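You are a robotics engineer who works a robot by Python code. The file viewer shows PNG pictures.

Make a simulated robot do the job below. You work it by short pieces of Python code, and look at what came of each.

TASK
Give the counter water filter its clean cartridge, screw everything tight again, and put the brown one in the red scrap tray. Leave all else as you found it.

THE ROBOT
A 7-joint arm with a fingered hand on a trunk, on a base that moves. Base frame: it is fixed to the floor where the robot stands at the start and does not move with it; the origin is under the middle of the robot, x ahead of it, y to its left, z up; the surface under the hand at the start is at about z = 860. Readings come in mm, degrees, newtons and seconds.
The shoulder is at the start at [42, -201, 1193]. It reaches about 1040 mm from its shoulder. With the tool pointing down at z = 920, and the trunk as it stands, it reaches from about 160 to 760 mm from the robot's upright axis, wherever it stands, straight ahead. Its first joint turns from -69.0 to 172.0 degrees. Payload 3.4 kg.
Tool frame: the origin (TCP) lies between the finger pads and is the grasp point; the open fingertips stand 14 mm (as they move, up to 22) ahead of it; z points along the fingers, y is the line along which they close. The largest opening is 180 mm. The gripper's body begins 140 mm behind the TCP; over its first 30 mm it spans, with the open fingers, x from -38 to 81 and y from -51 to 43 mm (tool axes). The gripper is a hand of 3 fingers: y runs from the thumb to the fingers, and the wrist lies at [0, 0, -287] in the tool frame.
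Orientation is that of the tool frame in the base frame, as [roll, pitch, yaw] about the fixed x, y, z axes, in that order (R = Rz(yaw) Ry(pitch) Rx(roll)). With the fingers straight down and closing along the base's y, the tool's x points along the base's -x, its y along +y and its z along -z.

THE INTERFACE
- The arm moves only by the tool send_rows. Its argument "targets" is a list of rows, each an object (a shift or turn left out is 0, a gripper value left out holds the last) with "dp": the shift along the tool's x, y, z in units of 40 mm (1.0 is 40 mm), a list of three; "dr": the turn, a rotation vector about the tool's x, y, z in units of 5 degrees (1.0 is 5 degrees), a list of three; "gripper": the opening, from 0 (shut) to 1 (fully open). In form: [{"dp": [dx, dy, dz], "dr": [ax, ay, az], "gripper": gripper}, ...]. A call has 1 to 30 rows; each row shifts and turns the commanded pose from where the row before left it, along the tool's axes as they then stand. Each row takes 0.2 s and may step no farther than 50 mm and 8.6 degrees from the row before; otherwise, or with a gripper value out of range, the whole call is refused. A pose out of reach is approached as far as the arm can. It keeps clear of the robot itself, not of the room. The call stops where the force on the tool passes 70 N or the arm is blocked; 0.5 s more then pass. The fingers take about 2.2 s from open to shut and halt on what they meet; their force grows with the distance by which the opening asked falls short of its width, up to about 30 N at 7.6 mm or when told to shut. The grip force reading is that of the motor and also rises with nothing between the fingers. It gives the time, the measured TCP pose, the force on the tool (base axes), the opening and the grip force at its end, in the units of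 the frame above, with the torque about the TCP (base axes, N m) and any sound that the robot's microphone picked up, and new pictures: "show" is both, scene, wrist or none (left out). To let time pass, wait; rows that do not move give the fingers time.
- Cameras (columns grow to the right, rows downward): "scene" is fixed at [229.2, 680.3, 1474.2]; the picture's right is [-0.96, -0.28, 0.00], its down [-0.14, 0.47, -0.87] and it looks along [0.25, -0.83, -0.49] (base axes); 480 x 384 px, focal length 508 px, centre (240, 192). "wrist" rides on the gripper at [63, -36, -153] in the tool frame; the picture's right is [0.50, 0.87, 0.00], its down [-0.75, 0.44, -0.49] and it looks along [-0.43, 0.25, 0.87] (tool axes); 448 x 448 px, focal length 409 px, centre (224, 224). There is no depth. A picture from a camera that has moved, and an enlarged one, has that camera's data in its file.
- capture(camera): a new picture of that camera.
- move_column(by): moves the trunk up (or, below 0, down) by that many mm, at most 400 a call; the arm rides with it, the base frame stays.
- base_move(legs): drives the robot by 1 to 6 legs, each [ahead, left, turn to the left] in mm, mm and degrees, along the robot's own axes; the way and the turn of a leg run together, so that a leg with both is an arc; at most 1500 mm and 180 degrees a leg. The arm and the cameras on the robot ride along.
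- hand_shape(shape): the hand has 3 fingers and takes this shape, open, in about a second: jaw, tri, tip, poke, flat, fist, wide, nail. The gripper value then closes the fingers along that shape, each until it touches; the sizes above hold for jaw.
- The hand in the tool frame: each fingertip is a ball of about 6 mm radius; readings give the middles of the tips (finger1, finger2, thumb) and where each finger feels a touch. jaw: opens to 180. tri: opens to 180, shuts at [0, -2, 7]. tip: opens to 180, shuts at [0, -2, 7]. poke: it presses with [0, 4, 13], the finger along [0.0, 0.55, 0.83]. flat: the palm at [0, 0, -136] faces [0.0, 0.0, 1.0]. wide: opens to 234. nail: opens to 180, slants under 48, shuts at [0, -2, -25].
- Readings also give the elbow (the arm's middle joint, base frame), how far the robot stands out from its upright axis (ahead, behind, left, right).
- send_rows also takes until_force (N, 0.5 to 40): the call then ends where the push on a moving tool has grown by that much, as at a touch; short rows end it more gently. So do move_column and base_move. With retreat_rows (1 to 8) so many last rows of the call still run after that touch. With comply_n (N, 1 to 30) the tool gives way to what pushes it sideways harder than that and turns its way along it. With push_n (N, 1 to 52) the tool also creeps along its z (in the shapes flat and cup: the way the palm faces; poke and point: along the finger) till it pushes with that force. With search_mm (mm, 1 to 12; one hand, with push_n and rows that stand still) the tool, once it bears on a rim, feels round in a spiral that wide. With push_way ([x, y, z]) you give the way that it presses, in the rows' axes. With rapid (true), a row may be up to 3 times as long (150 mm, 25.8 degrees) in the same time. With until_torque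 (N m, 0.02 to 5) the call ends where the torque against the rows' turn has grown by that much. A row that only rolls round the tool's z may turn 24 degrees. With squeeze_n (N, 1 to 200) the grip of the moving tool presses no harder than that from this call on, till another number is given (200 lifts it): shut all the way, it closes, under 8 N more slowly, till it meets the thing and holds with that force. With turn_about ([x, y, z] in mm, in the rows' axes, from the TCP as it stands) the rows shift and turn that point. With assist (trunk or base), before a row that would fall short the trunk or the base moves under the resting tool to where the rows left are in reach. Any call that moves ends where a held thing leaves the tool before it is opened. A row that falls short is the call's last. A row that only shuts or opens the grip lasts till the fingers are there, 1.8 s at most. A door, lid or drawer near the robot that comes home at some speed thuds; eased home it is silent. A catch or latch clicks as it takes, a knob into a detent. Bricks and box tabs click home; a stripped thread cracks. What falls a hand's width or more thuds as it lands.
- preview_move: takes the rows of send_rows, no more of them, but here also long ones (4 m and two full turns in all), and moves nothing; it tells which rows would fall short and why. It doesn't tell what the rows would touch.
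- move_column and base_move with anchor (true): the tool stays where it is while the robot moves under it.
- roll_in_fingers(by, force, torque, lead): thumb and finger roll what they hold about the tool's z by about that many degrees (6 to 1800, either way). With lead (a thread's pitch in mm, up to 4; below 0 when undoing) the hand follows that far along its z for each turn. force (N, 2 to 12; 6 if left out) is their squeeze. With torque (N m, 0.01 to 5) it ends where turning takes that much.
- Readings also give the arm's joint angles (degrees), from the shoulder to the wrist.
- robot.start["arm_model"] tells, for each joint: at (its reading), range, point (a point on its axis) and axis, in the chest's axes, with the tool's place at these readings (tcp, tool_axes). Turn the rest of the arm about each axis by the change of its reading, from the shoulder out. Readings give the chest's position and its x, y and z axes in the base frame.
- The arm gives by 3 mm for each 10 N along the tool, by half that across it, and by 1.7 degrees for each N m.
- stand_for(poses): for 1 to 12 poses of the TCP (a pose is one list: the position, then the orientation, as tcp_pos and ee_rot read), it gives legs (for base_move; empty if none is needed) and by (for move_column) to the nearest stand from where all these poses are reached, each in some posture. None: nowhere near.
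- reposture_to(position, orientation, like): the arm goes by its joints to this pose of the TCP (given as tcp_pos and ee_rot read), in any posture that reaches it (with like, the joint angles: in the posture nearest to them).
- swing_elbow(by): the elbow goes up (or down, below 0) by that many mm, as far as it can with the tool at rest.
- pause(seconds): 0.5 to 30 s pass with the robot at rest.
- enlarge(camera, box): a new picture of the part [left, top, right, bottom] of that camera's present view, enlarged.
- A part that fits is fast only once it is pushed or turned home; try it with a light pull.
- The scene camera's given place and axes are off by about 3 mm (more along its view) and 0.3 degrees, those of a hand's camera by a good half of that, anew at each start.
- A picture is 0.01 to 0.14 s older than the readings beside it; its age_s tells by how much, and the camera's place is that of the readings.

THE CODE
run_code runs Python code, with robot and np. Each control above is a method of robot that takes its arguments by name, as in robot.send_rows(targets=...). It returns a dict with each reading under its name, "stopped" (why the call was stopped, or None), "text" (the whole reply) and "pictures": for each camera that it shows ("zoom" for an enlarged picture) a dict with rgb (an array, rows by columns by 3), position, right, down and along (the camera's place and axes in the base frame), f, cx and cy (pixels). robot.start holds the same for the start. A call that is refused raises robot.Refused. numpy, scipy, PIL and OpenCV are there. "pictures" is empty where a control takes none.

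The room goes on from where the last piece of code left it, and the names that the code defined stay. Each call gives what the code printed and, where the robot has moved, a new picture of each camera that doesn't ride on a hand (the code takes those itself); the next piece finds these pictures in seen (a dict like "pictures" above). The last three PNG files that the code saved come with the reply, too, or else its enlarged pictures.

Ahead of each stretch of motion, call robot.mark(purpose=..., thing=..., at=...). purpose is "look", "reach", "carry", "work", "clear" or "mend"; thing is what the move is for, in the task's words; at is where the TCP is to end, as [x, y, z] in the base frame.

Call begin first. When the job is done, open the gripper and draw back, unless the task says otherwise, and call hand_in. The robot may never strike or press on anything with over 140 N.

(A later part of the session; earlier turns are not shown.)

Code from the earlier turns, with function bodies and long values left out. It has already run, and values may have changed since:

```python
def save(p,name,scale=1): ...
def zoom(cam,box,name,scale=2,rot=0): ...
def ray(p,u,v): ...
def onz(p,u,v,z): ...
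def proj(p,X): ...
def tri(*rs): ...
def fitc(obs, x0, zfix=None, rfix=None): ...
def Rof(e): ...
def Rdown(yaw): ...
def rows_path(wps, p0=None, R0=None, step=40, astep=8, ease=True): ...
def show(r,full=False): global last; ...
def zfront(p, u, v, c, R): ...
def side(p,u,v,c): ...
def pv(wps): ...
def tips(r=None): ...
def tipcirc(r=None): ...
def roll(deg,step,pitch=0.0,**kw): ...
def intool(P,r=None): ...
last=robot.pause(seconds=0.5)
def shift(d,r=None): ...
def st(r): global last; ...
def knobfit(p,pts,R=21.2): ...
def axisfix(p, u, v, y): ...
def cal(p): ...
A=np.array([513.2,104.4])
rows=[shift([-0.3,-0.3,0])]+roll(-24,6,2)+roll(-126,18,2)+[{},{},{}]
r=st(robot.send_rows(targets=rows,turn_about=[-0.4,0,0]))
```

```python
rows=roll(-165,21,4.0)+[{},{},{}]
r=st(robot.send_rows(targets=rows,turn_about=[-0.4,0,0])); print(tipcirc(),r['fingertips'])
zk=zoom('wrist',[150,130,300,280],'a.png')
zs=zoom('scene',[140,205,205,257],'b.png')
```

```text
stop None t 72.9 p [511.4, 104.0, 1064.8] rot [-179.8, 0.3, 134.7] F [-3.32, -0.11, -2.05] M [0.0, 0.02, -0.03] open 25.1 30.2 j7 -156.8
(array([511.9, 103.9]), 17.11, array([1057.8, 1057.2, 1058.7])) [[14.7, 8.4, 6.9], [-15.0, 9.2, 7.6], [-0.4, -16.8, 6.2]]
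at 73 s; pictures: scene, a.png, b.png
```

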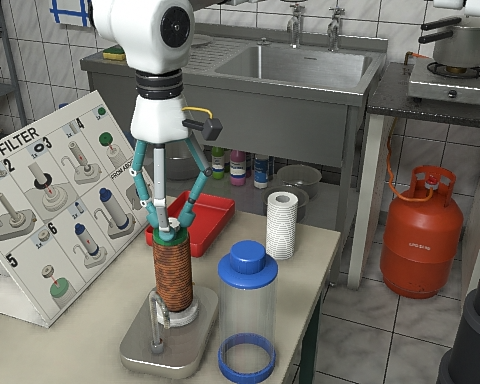

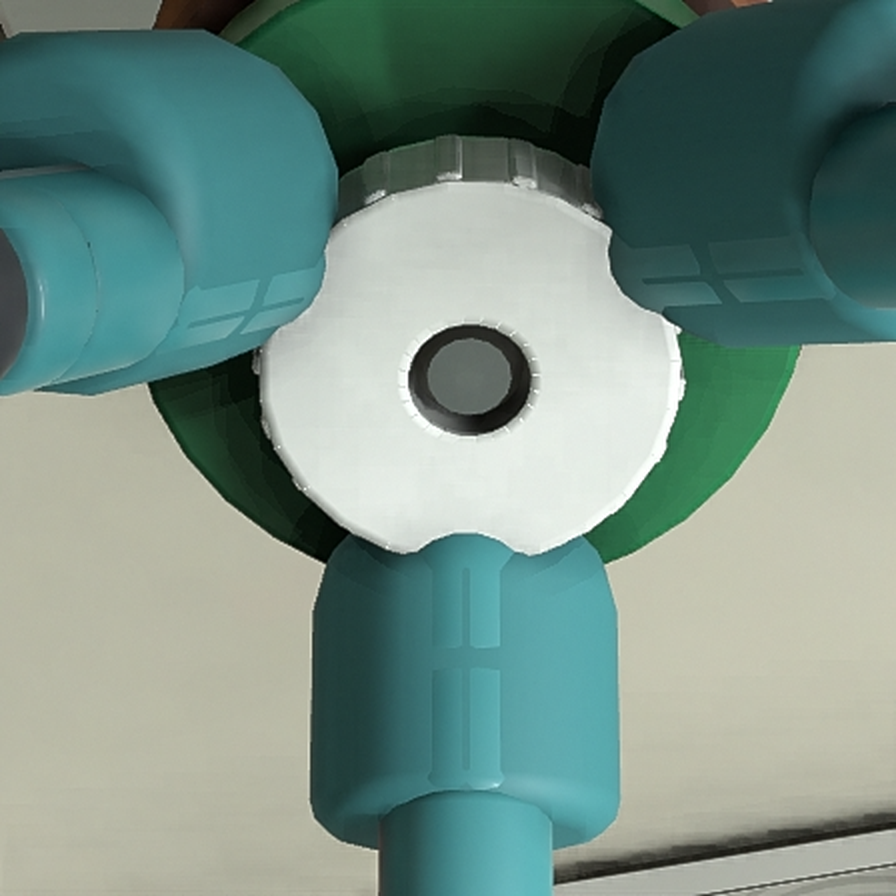

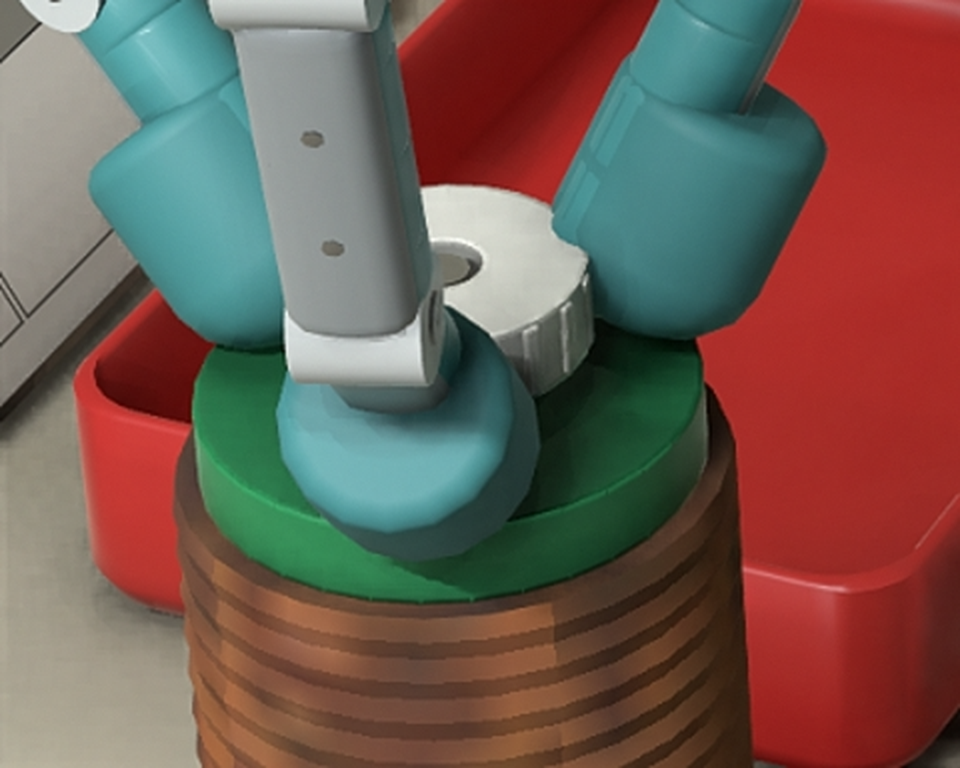

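```python
turned=315; log=[]
def nutstroke():
    global turned
    F=np.array(last.get('mean force',last['contact_force']))
    ztar=1063.6+1.25*turned/360
    dz=ztar-(last['tcp_pos'][2]-0.3*F[2])
    rows=[dict(shift([F[0]*0.15,F[1]*0.15,dz]),gripper=0.21)]+roll(318,24)+[{'gripper':0.0},{}]
    r=st(robot.send_rows(targets=rows))
    rows=roll(-318,23,3.3)+[{},{},{}]
    r=st(robot.send_rows(targets=rows,turn_about=[-0.4,0,0])); turned+=318
    return r
r=nutstroke(); print(turned,tipcirc())
zk=zoom('wrist',[150,130,300,280],'a.png')
zs=zoom('scene',[140,205,205,257],'b.png')
```

```text
stop None t 78.6 p [512.3, 104.6, 1065.2] rot [179.8, 0.2, 176.8] F [-1.29, -0.96, 0.24] M [0.01, 0.01, -0.04] open 24.9 29.9 j7 160.0
stop None t 82.4 p [511.9, 105.2, 1066.2] rot [179.9, 0.1, 135.0] F [-3.24, 0.86, -3.17] M [0.01, -0.03, -0.01] open 24.9 30.5 j7 -157.0
633 (array([513.1, 105.1]), 17.17, array([1059.9, 1058.9, 1060.1]))
at 82 s; pictures: scene, a.png, b.png
```

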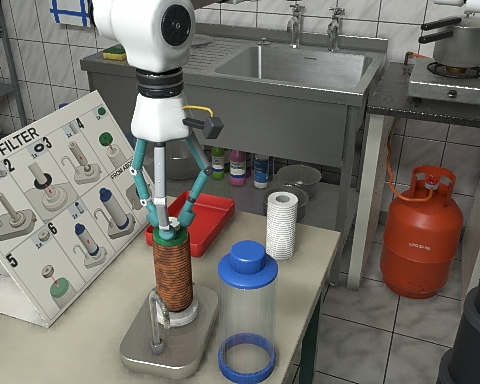

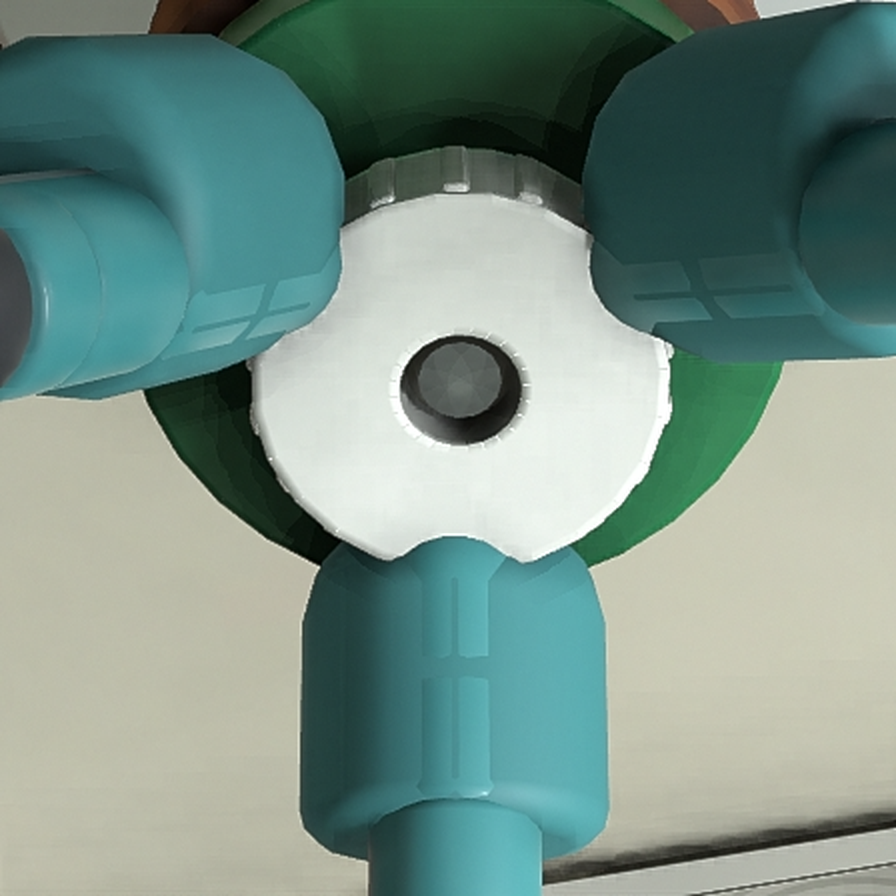

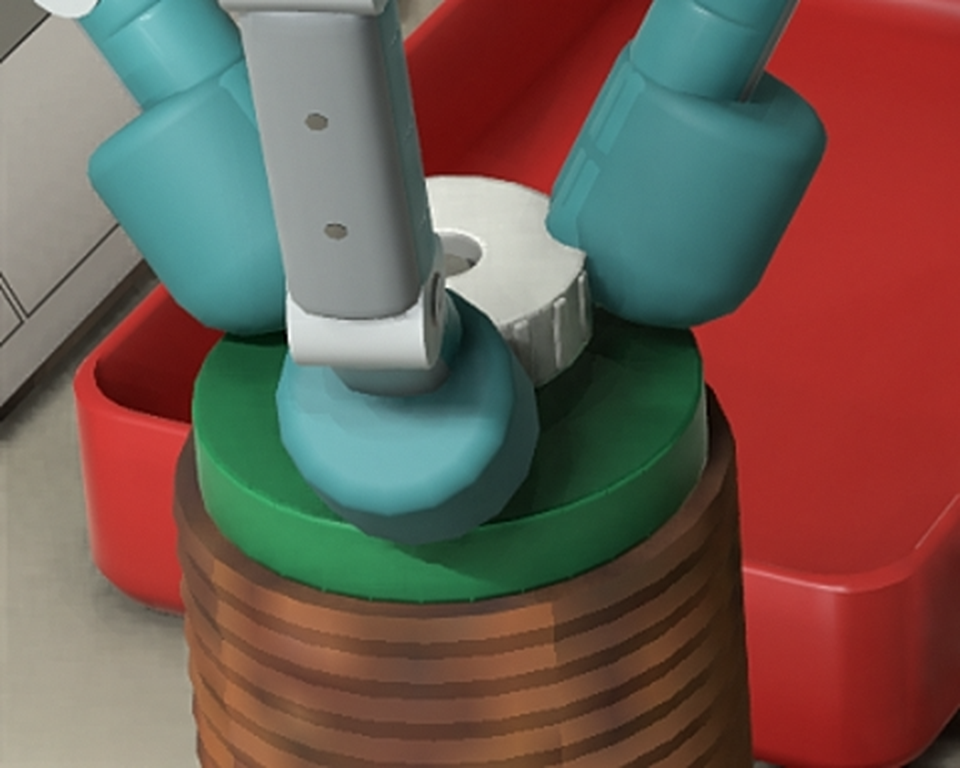

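```python
def nutstroke():
    global turned
    F=np.array(last.get('mean force',last['contact_force']))
    ztar=1063.0+1.25*turned/360
    dz=ztar-(last['tcp_pos'][2]-0.3*F[2])
    rows=[dict(shift([F[0]*0.15,F[1]*0.15,dz]),gripper=0.21)]+roll(318,24)+[{'gripper':0.0},{}]
    r=st(robot.send_rows(targets=rows))
    rows=roll(-318,23,3.3)+[{},{},{}]
    r=st(robot.send_rows(targets=rows,turn_about=[-0.4,0,0])); turned+=318
    return r
for i in range(3):
    r=nutstroke(); print(turned,tipcirc())
    if r['stopped'] or r['mean force'][2]>-1.3: break
zk=zoom('wrist',[150,130,300,280],'a.png')
zs=zoom('scene',[140,205,205,257],'b.png')
```

```text
stop None t 87.3 p [512.5, 103.9, 1065.0] rot [179.8, 0.3, 177.0] F [0.6, -1.49, 0.04] M [0.04, -0.01, 0.04] open 25.9 30.0 j7 160.6
stop stopped in row 10: the held thing left the tool; the commanded pose is now the measured one t 89.6 p [514.9, 104.2, 1073.9] rot [-179.8, -0.5, -8.2] F [2.2, -2.0, 7.9] M [-0.1, 0.01, -0.01] open 0.1 28.7 j7 -14.4
  > stopped in row 10: the held thing left the tool; the commanded pose is now the measured one
951 (array([522.2, 106. ]), 12.3, array([1069.9, 1073. , 1072.4]))
at 92 s; pictures: scene, a.png, b.png
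```

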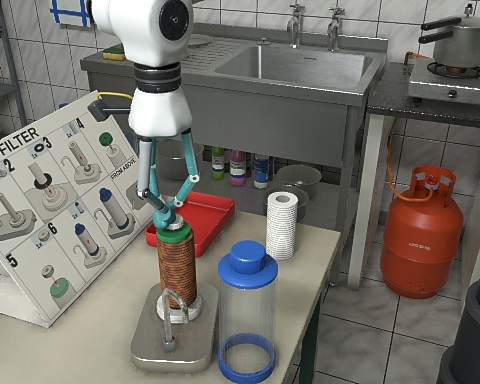

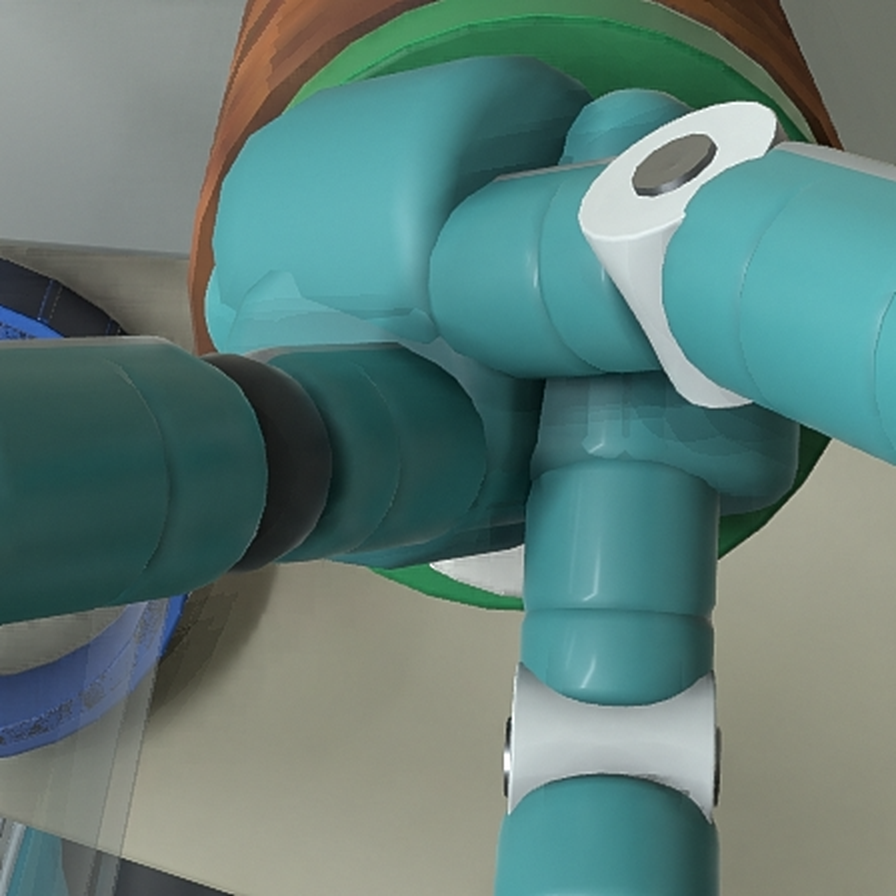

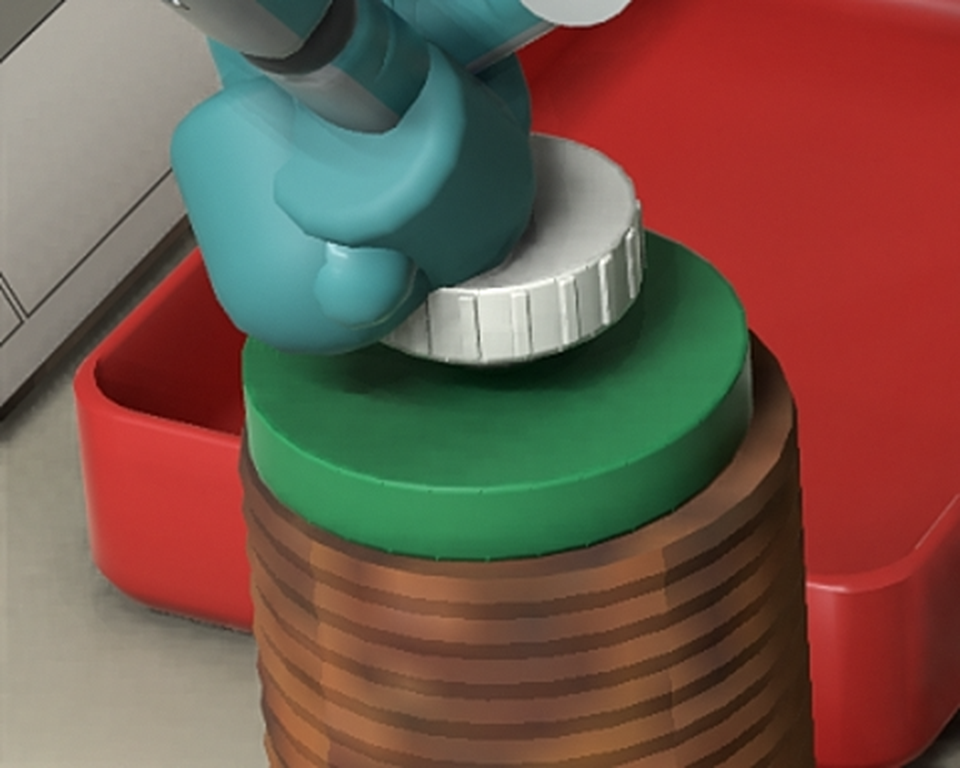

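```python
print(r['text'])
zs=zoom('scene',[110,270,250,384],'a.png')
zs2=zoom('scene',[110,130,240,250],'b.png')
rr=robot.capture(camera='wrist'); save(rr['pictures']['wrist'],'c.png',2)
```

```text
clock: 89.6
tcp_pos: [514.9, 104.2, 1073.9]
ee_rot: [-179.8, -0.5, -8.2]
contact_force: [2.2, -2.0, 7.9]
moment: [-0.1, 0.01, -0.01]
opening: 0.1
gripper_force: 28.7
shape: jaw
fingertips: [[-1.0, -12.2, 4.0], [18.1, 2.4, 1.0], [-0.1, 7.3, 1.5]]
joint angles: [90.8, 9.3, -97.0, 76.9, -88.3, 83.3, -14.4]
elbow: [404.5, -236.0, 1403.4]
joints allow a turn about the tool's z of: [180.0, -160.0]
trunk travel left (down, up): [-497.0, 45.0]
robot x, y, heading: [-1.2, -3.0, -0.2]
stands out: [622.0, 255.0, 238.0, 308.0]
chest position: [3.4, -4.8, 1400.2]
chest axes: [[1.0, -0.0002, -0.0037], [0.0002, 1.0, 0.0029], [0.0037, -0.0029, 1.0]]
stopped in row 10: the held thing left the tool; the commanded pose is now the measured one
at 96 s; pictures: a.png, b.png, c.png
```

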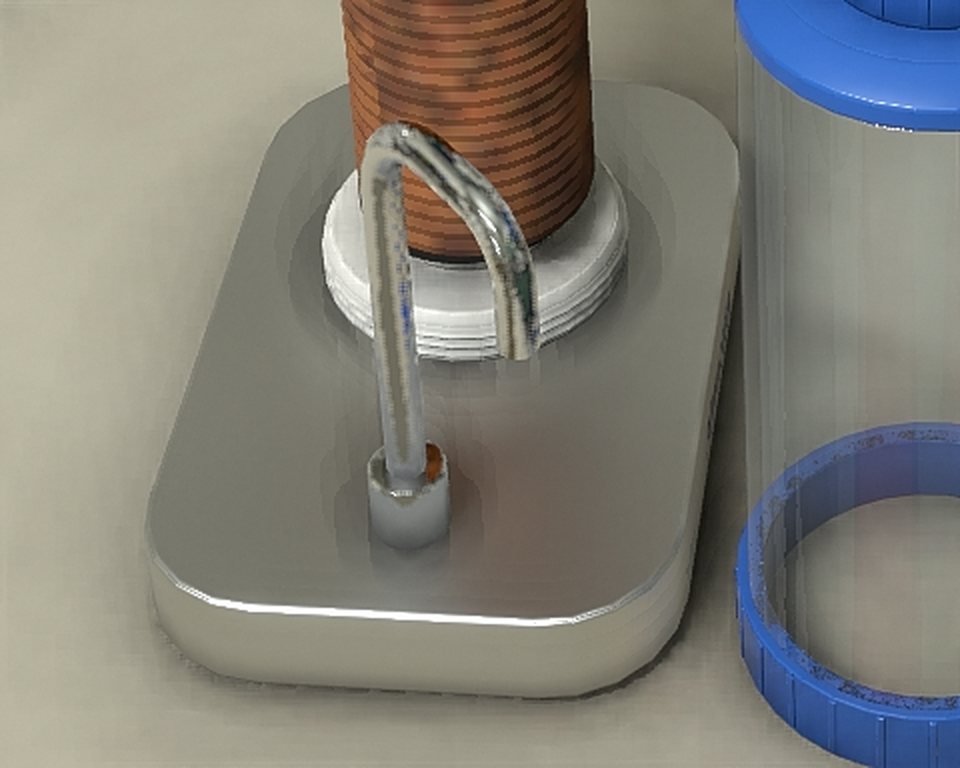

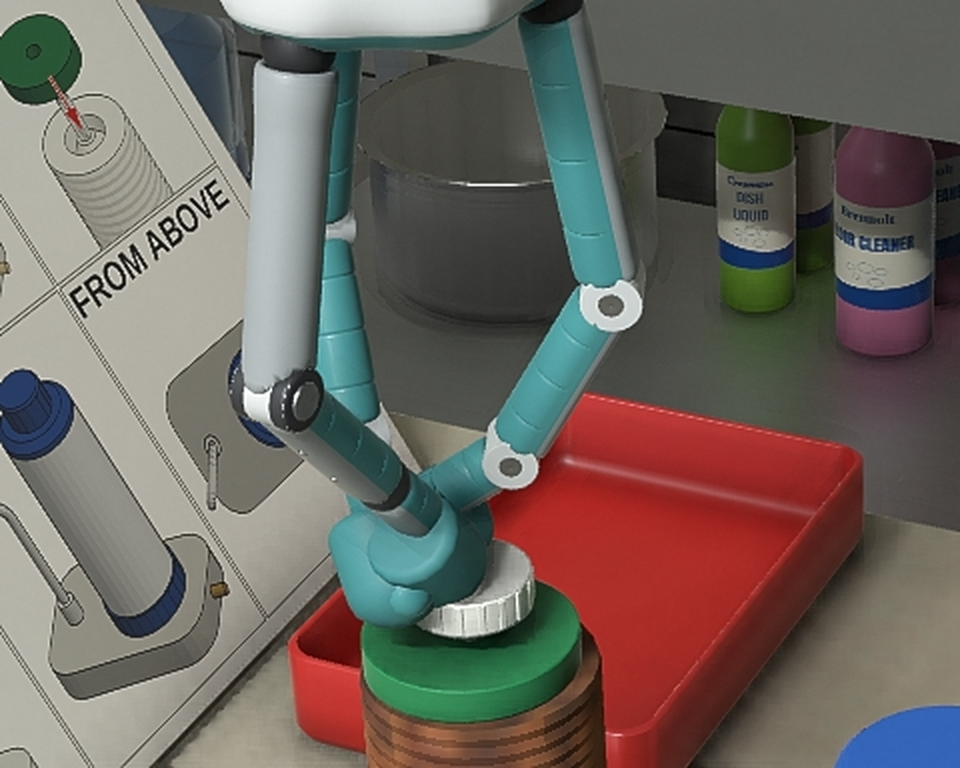

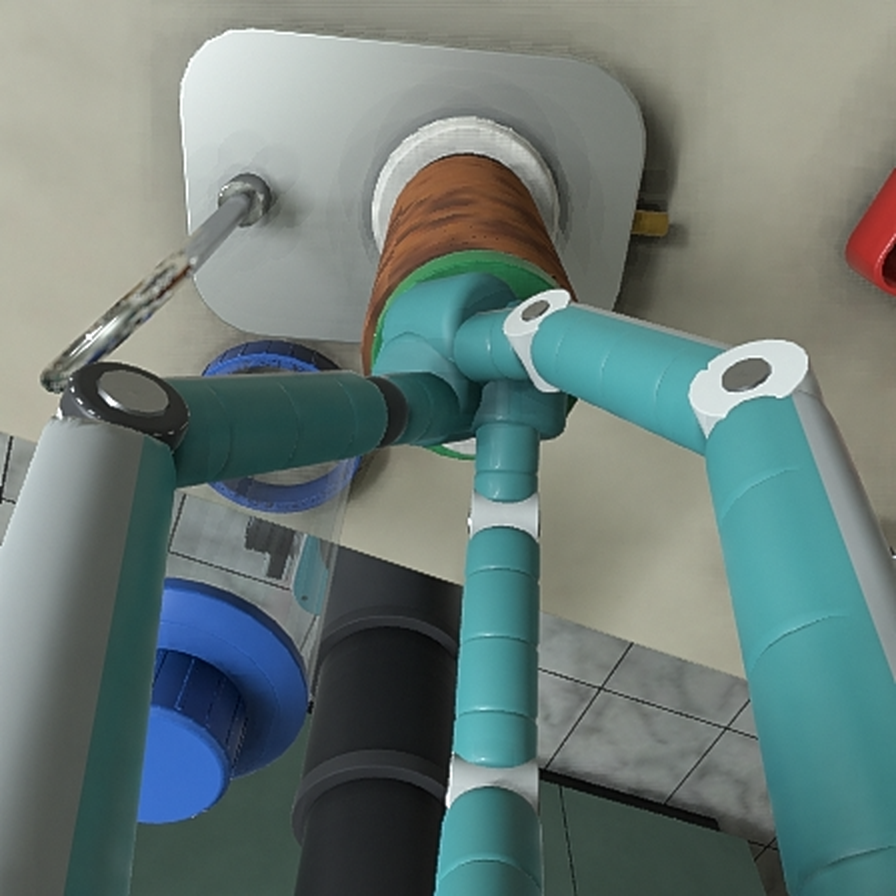

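```python
robot.mark(purpose='mend',thing='knurled nut',at=[512,102,1094])
r=st(robot.send_rows(targets=[shift([0,0,5]),shift([0,0,8]),dict(shift([-2,-1,7]),gripper=0.28),{'gripper':0.28},{},{}])); print(r['chest position'],r['fingertips'])
zk=zoom('wrist',[150,110,300,260],'a.png')
zn=zoom('scene',[140,200,205,252],'b.png')
```

```text
stop None t 99.1 p [512.6, 103.4, 1088.6] rot [-179.8, -0.3, -12.3] F [0.0, 0.17, -0.23] M [-0.03, 0.02, 0.0] open 49.5 0.0 j7 -9.7
[5.3, -2.8, 1401.4] [[27.1, 15.2, 7.4], [-26.9, 16.2, 8.1], [0.1, -32.4, 7.5]]
at 99 s; pictures: scene, a.png, b.png
```

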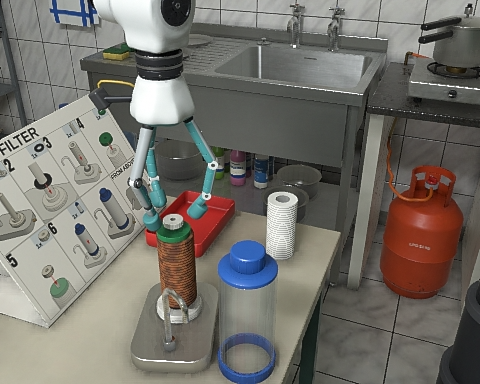

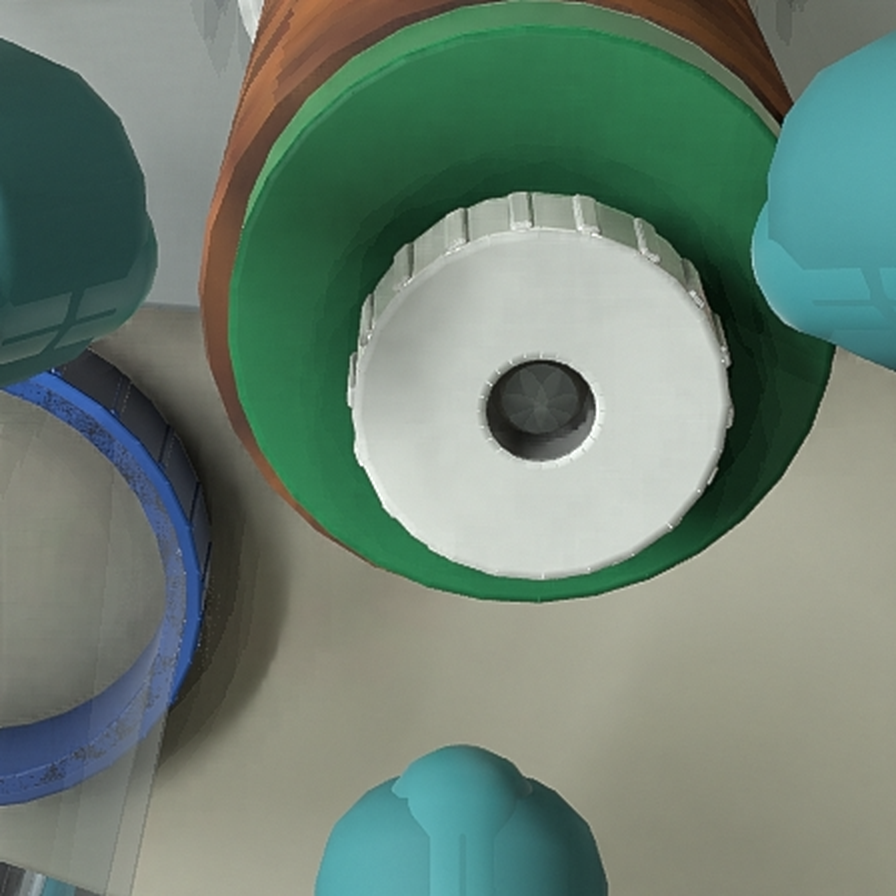

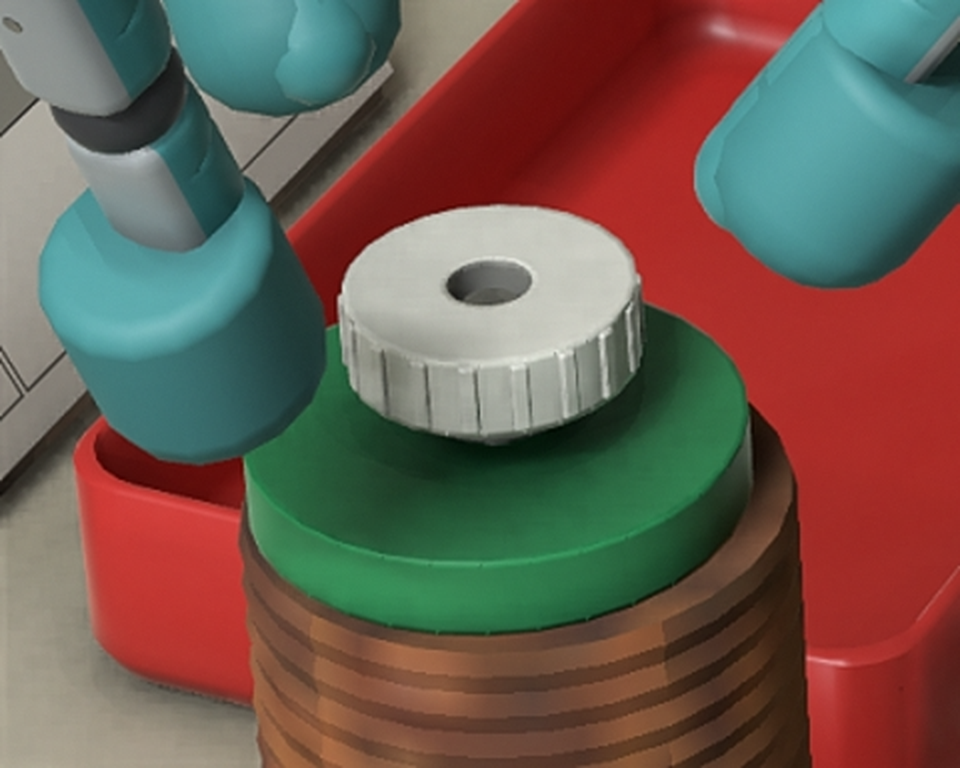

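```python
np_=[(354,405),(729,405),(541,230),(541,577),(408,283),(675,283),(410,527),(672,527)]
for z in (1063.5,):
    print('nut',fitc([(cal(zk),np_)],[510,104,1061,15],zfix=z))
print('nut, by size',fitc([(cal(zk),np_)],[510,104,1061,15],rfix=14.7)[0])
print('green',fitc([(cal(zk),[(230,320),(535,28),(535,601),(320,108),(750,105),(315,512),(750,510),(833,350)])],[510,104,1047,25],zfix=1047))
print(onz(zn,489/2,282/2,1063.5), fitc([(zn,[(246,440),(748,402),(490,562),(330,534),(660,515)])],[510,104,1047,25],zfix=1046.8))
```

```text
nut (array([ 510.2,   96.7, 1061. ,   14.6]), array([ 0. ,  0.1,  0. , -0. ,  0.1, -0.2, -0.1,  0.1]))
nut, by size [ 509.9   96.5 1062.6   15. ]
green (array([ 510.6,   96.9, 1033.3,   25.5]), array([ 0. , -0.2,  0.2,  0.2,  0.1, -0.2, -0. , -0.1]))
[ 506.7   95.1 1063.5] (array([ 507. ,   94.9, 1047. ,   25.5]), array([ 0. ,  0.1,  0.3, -0.2, -0.2]))
at 99 s; pictures: none, as the robot has not moved
```

```python
A=np.array([510.6,96.3])
rows=rows_path([((*A,1078),Rdown(-60),0.25),((*A,1070),Rdown(-110),0.24),((*A,1065.2),Rdown(-150),0.24)],astep=8.5)
r=st(robot.send_rows(targets=rows+[{},{}])); print(r['chest position'],tipcirc())
zk=zoom('wrist',[150,130,300,280],'a.png')
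zs=zoom('scene',[140,200,205,252],'b.png')
```

```text
stop None t 103.1 p [511.5, 96.2, 1064.6] rot [179.9, 0.0, -149.8] F [-0.27, 0.22, -0.25] M [0.03, -0.01, -0.01] open 42.6 0.1 j7 127.5
[5.3, -2.9, 1401.4] (array([511.1,  96.6]), 28.16, array([1056.5, 1057.5, 1057.1]))
at 103 s; pictures: scene, a.png, b.png
```

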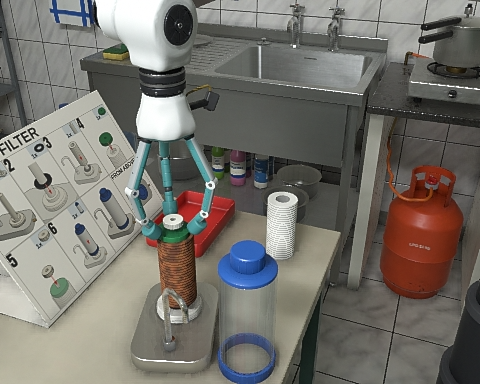

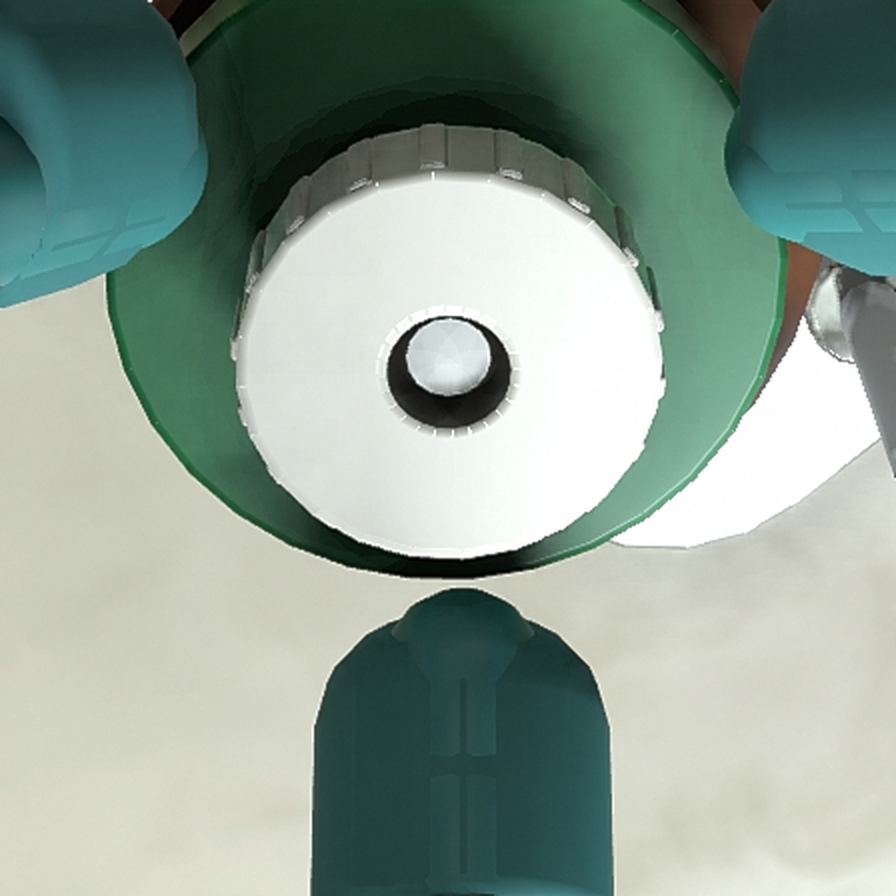

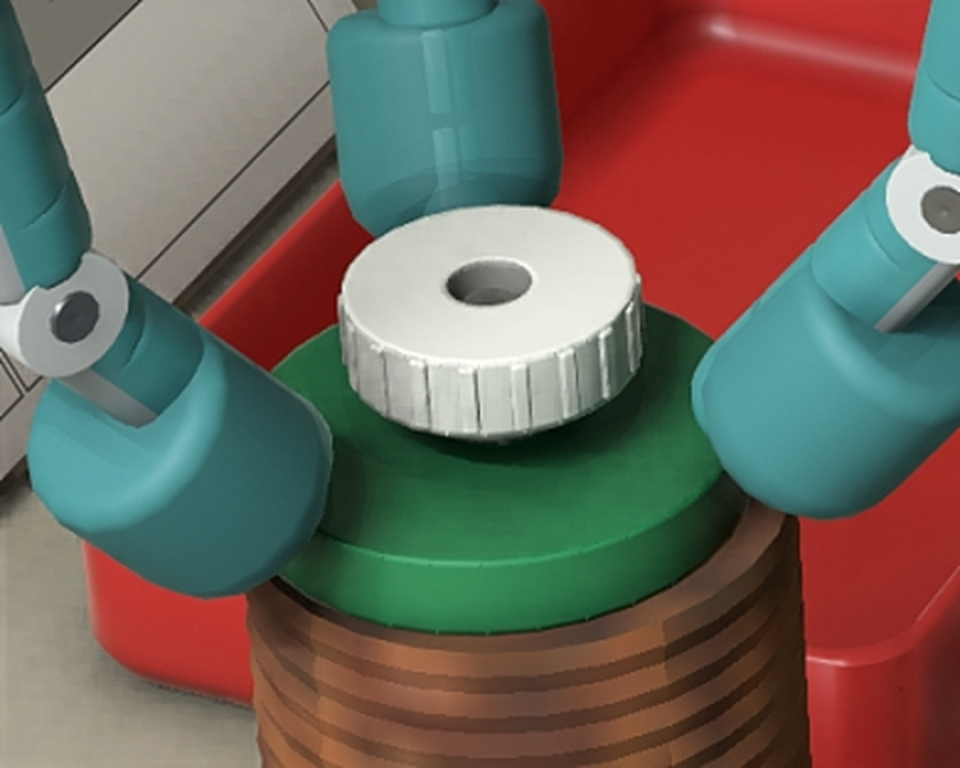

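```python
f=fitc([(cal(zk),[(237,365),(662,365),(449,173),(449,558),(300,228),(598,228),(302,503),(598,503)])],[510,104,1061,15],zfix=1063.5); print(f, intool([*f[0][:2],1063.5]))
d=np.r_[f[0][:2]-np.array(last['tcp_pos'][:2]),0.5]; print(d)
d[:2]=0.5*(d[:2]+np.array([0.4,-2.0]))
r=st(robot.send_rows(targets=[shift(d),{'gripper':0.0},{},{}],squeeze_n=12)); print(tipcirc(),r['fingertips'],r.get('touch'))
zk=zoom('wrist',[150,130,300,280],'a.png')
```

```text
(array([ 510.1,   95.9, 1061. ,   14.6]), array([ 0. ,  0. , -0. ,  0. ,  0. , -0. , -0.1,  0. ])) [1.4 0.5 1.1]
[-1.4 -0.3  0.5]
stop None t 105.4 p [510.3, 95.8, 1065.5] rot [179.9, 0.0, -149.7] F [1.26, -0.11, 0.13] M [-0.01, -0.02, 0.0] open 25.5 12.4 j7 127.5
(array([510.5,  96.5]), 18.13, array([1059. , 1058.9, 1060.1])) [[15.3, 9.4, 6.5], [-16.2, 9.6, 6.6], [-0.3, -17.6, 5.4]] [[12.5, 6.5, 7.6], [-13.2, 8.4, 6.9], [0.7, -13.7, 6.4]]
at 105 s; pictures: scene, a.png
```

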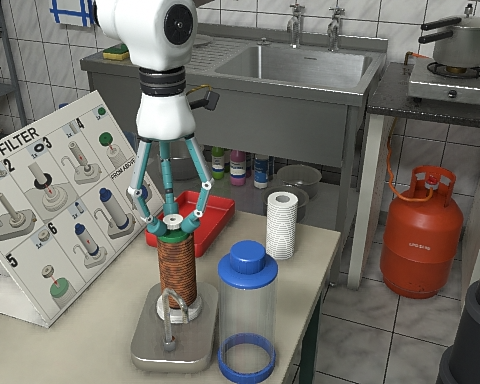

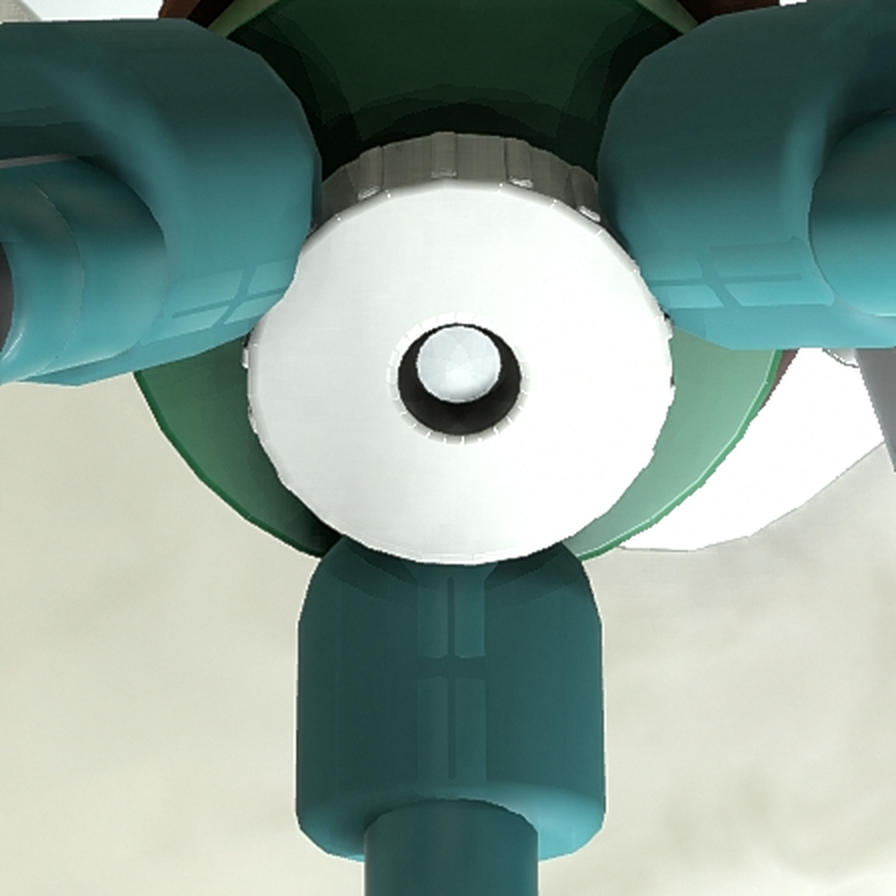

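```python
robot.mark(purpose='work',thing='knurled nut',at=[510.5,96,1068])
rows=[shift([0.3,0,0.5])]+roll(-100,10,5)+[{},{},{}]
r=st(robot.send_rows(targets=rows,turn_about=[-0.4,0.3,0],until_force=5,until_torque=0.2)); print(tipcirc(),r['fingertips'],r['chest position'])
zk=zoom('wrist',[150,130,300,280],'a.png')
zs=zoom('scene',[140,200,205,252],'b.png')
```

```text
stop None t 108.3 p [511.6, 95.9, 1065.9] rot [179.8, 0.0, -49.8] F [0.33, -0.06, -2.48] M [-0.05, 0.0, 0.0] open 25.5 11.7 j7 27.9
(array([511.3,  96.1]), 17.67, array([1058.5, 1059.2, 1060.4])) [[15.5, 8.0, 7.4], [-15.3, 9.4, 6.7], [-0.3, -17.6, 5.4]] [5.9, -2.9, 1400.8]
at 108 s; pictures: scene, a.png, b.png
```

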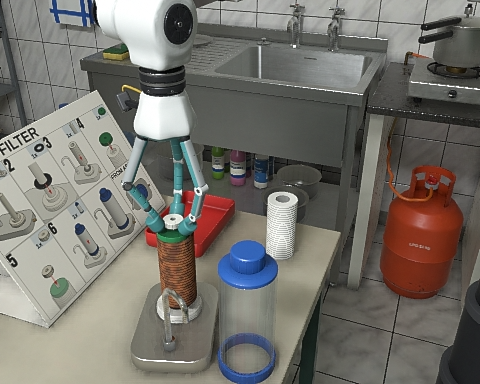

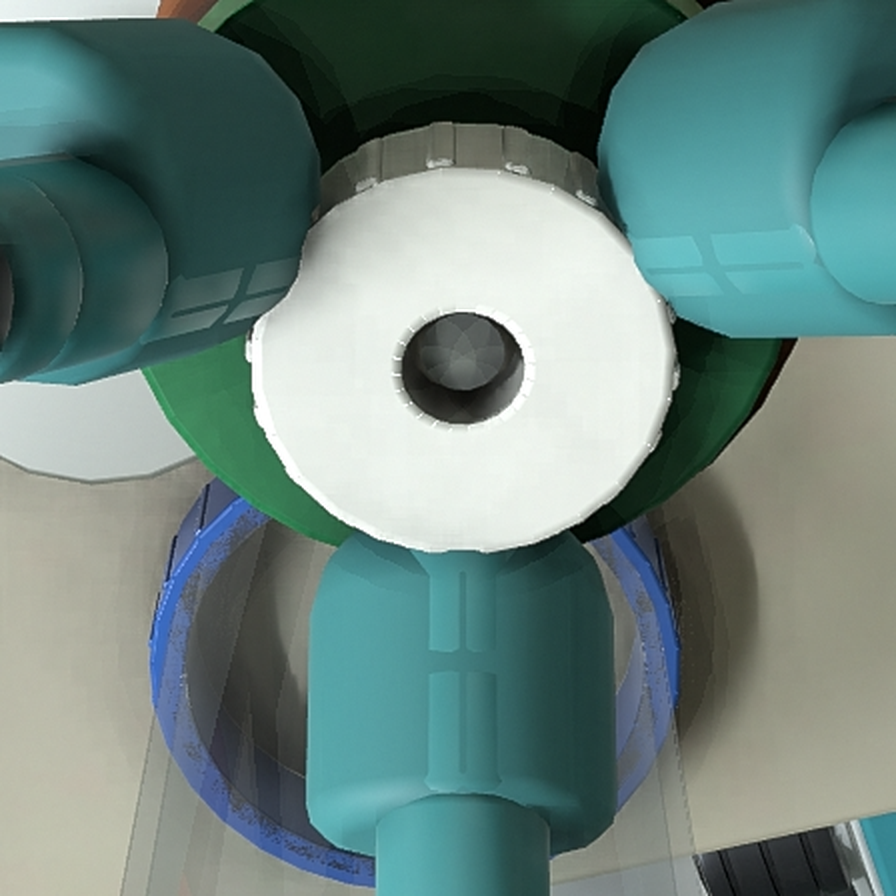

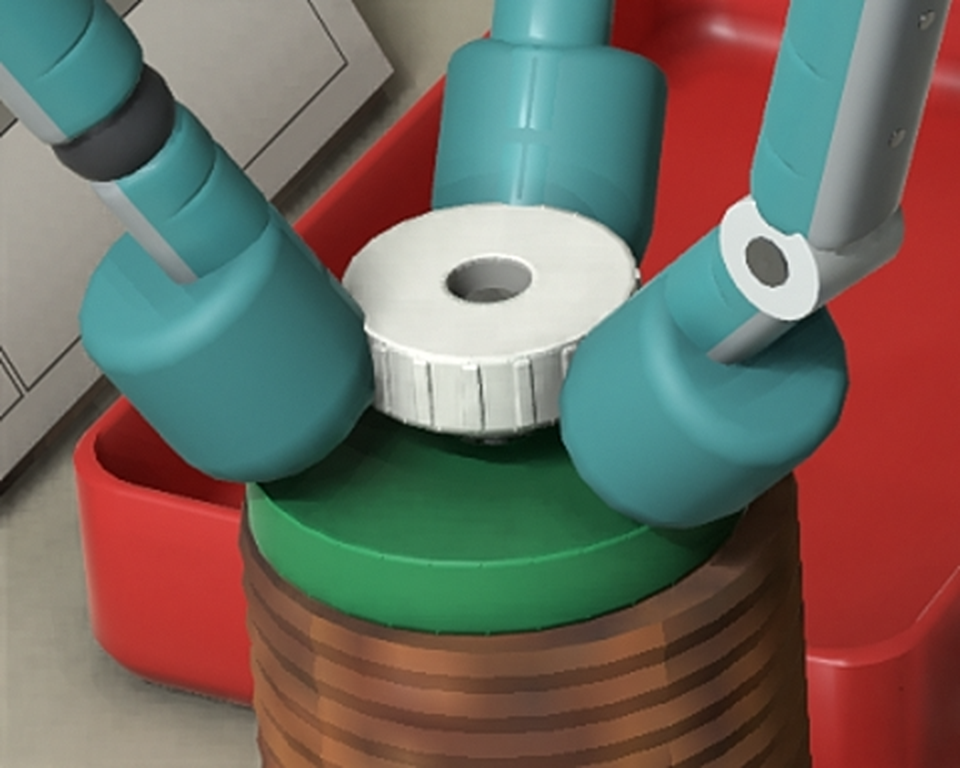

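```python
turned=720+100
rows=roll(-168,14,1.4)+[{},{},{}]
r=st(robot.send_rows(targets=rows,turn_about=[-0.4,0.3,0],until_force=5,until_torque=0.2)); print(tipcirc(),r['chest position']); turned+=168
def nutstroke(ang=280):
    global turned
    F=np.array(last.get('mean force',last['contact_force']))
    ztar=1062.8+1.25*turned/360
    dz=ztar-(last['tcp_pos'][2]-0.35*F[2])
    rows=[dict(shift([F[0]*0.15,F[1]*0.15,dz]),gripper=0.21)]+roll(ang,24)+[{'gripper':0.0},{},{}]
    r=st(robot.send_rows(targets=rows)); print('   ',tipcirc(),r['chest position'])
    if r['stopped'] or r['opening']<22: return r
    rows=roll(-ang,15,3.0)+[{},{},{}]
    r=st(robot.send_rows(targets=rows,turn_about=[-0.4,0.3,0],until_force=6,until_torque=0.2)); turned+=ang
    print('   ',turned,tipcirc(),r['chest position'])
    return r
if not r['stopped'] and r['mean force'][2]<-1: r=nutstroke()
zk=zoom('wrist',[150,130,300,280],'a.png')
zs=zoom('scene',[140,200,205,252],'b.png')
```

```text
stop None t 111.8 p [509.5, 95.3, 1066.2] rot [179.8, 0.1, 118.2] F [1.11, -3.96, -1.36] M [0.0, -0.03, -0.04] open 24.4 11.9 j7 -139.9
(array([510.2,  94.5]), 17.45, array([1058.8, 1059.8, 1059.2])) [6.8, -5.0, 1400.8]
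stop None t 117.5 p [509.2, 96.1, 1068.6] rot [179.8, -0.1, -161.8] F [0.12, -0.49, 0.1] M [0.0, 0.04, -0.09] open 25.2 8.3 j7 139.6
    (array([510.6,  96.3]), 18.36, array([1061.6, 1060. , 1061.8])) [5.4, -3.0, 1400.0]
stop None t 122.5 p [509.1, 97.2, 1069.4] rot [179.9, -0.2, 118.2] F [0.4, 0.6, -2.27] M [-0.01, 0.01, -0.02] open 25.4 9.0 j7 -140.0
    1268 (array([509.4,  95.3]), 18.08, array([1063.2, 1062.4, 1063.2])) [5.8, -2.6, 1400.0]
at 123 s; pictures: scene, a.png, b.png
```

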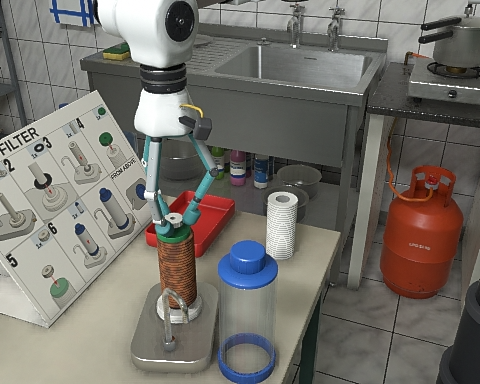

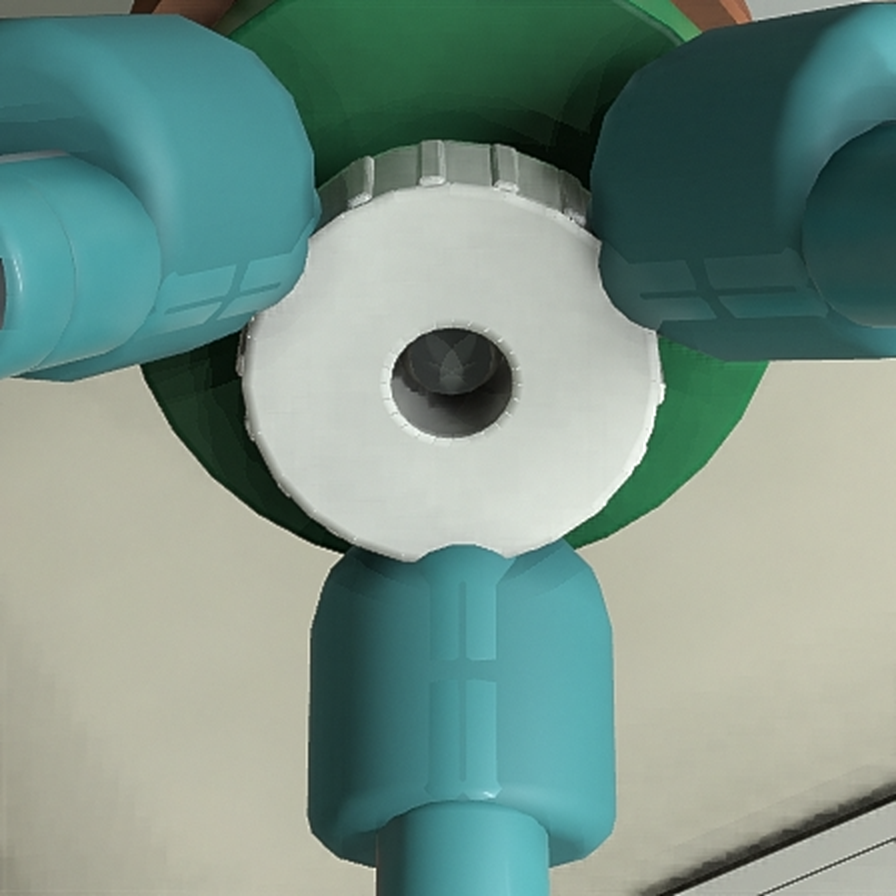

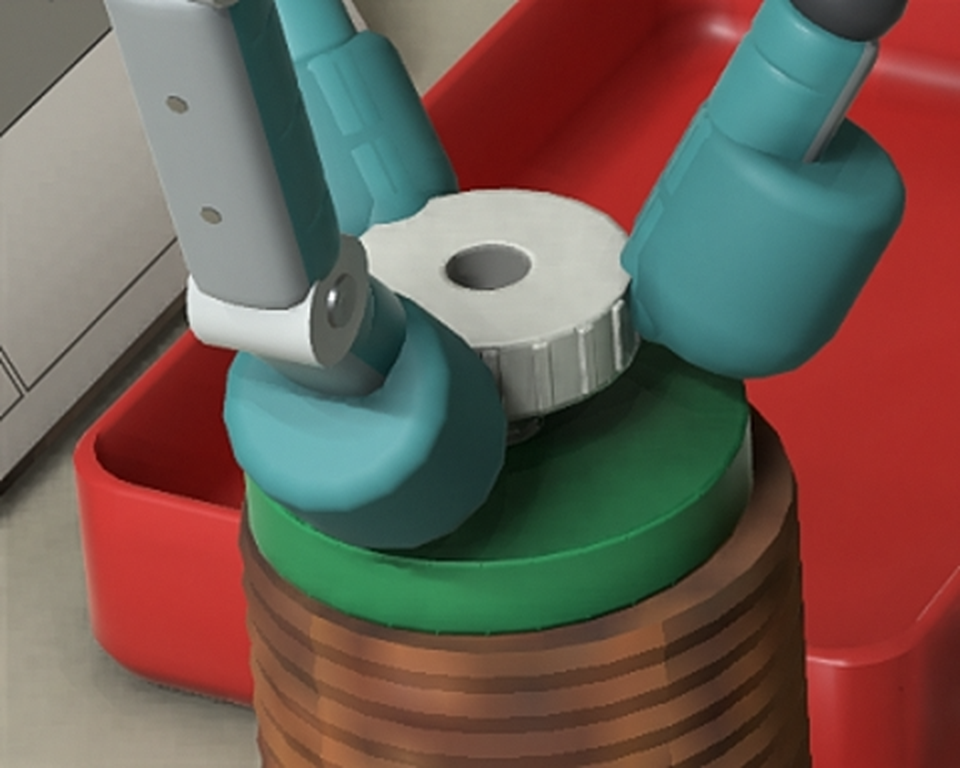

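```python
def nutstroke(ang=280):
    global turned
    F=np.array(last.get('mean force',last['contact_force']))
    ztar=1062.8+1.25*turned/360
    dz=ztar-(last['tcp_pos'][2]-0.8*F[2])
    rows=[dict(shift([F[0]*0.15,F[1]*0.15,dz]),gripper=0.21)]+roll(ang,24)+[{'gripper':0.0},{},{}]
    r=st(robot.send_rows(targets=rows)); print('   ',ztar,tipcirc(),r['chest position'])
    if r['stopped'] or r['opening']<22: return r
    rows=roll(-ang,15,3.3)+[{},{},{}]
    r=st(robot.send_rows(targets=rows,turn_about=[-0.4,0.3,0],until_force=6,until_torque=0.2)); turned+=ang
    print('   ',turned,tipcirc(),r['chest position'])
    return r
for i in range(2):
    r=nutstroke()
    if r['stopped'] or r['mean force'][2]>-1.2: break
zk=zoom('wrist',[150,130,300,280],'a.png')
zs=zoom('scene',[140,200,205,252],'b.png')
```

```text
stop None t 127.2 p [510.5, 97.6, 1066.1] rot [179.9, -0.2, -161.7] F [-0.57, -0.82, -0.19] M [-0.04, -0.01, -0.06] open 27.9 12.1 j7 139.4
    1067.2027777777778 (array([511. ,  96.3]), 17.82, array([1058.6, 1058.3, 1060.4])) [5.1, -3.5, 1400.0]
stop None t 131.7 p [508.8, 98.1, 1068.9] rot [180.0, 0.0, 118.2] F [0.31, -0.52, -0.27] M [0.03, -0.01, 0.0] open 26.1 12.2 j7 -140.1
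    1548 (array([510.1,  96.9]), 18.1, array([1061.9, 1062.1, 1062.2])) [4.4, -2.6, 1409.3]
at 132 s; pictures: scene, a.png, b.png
```

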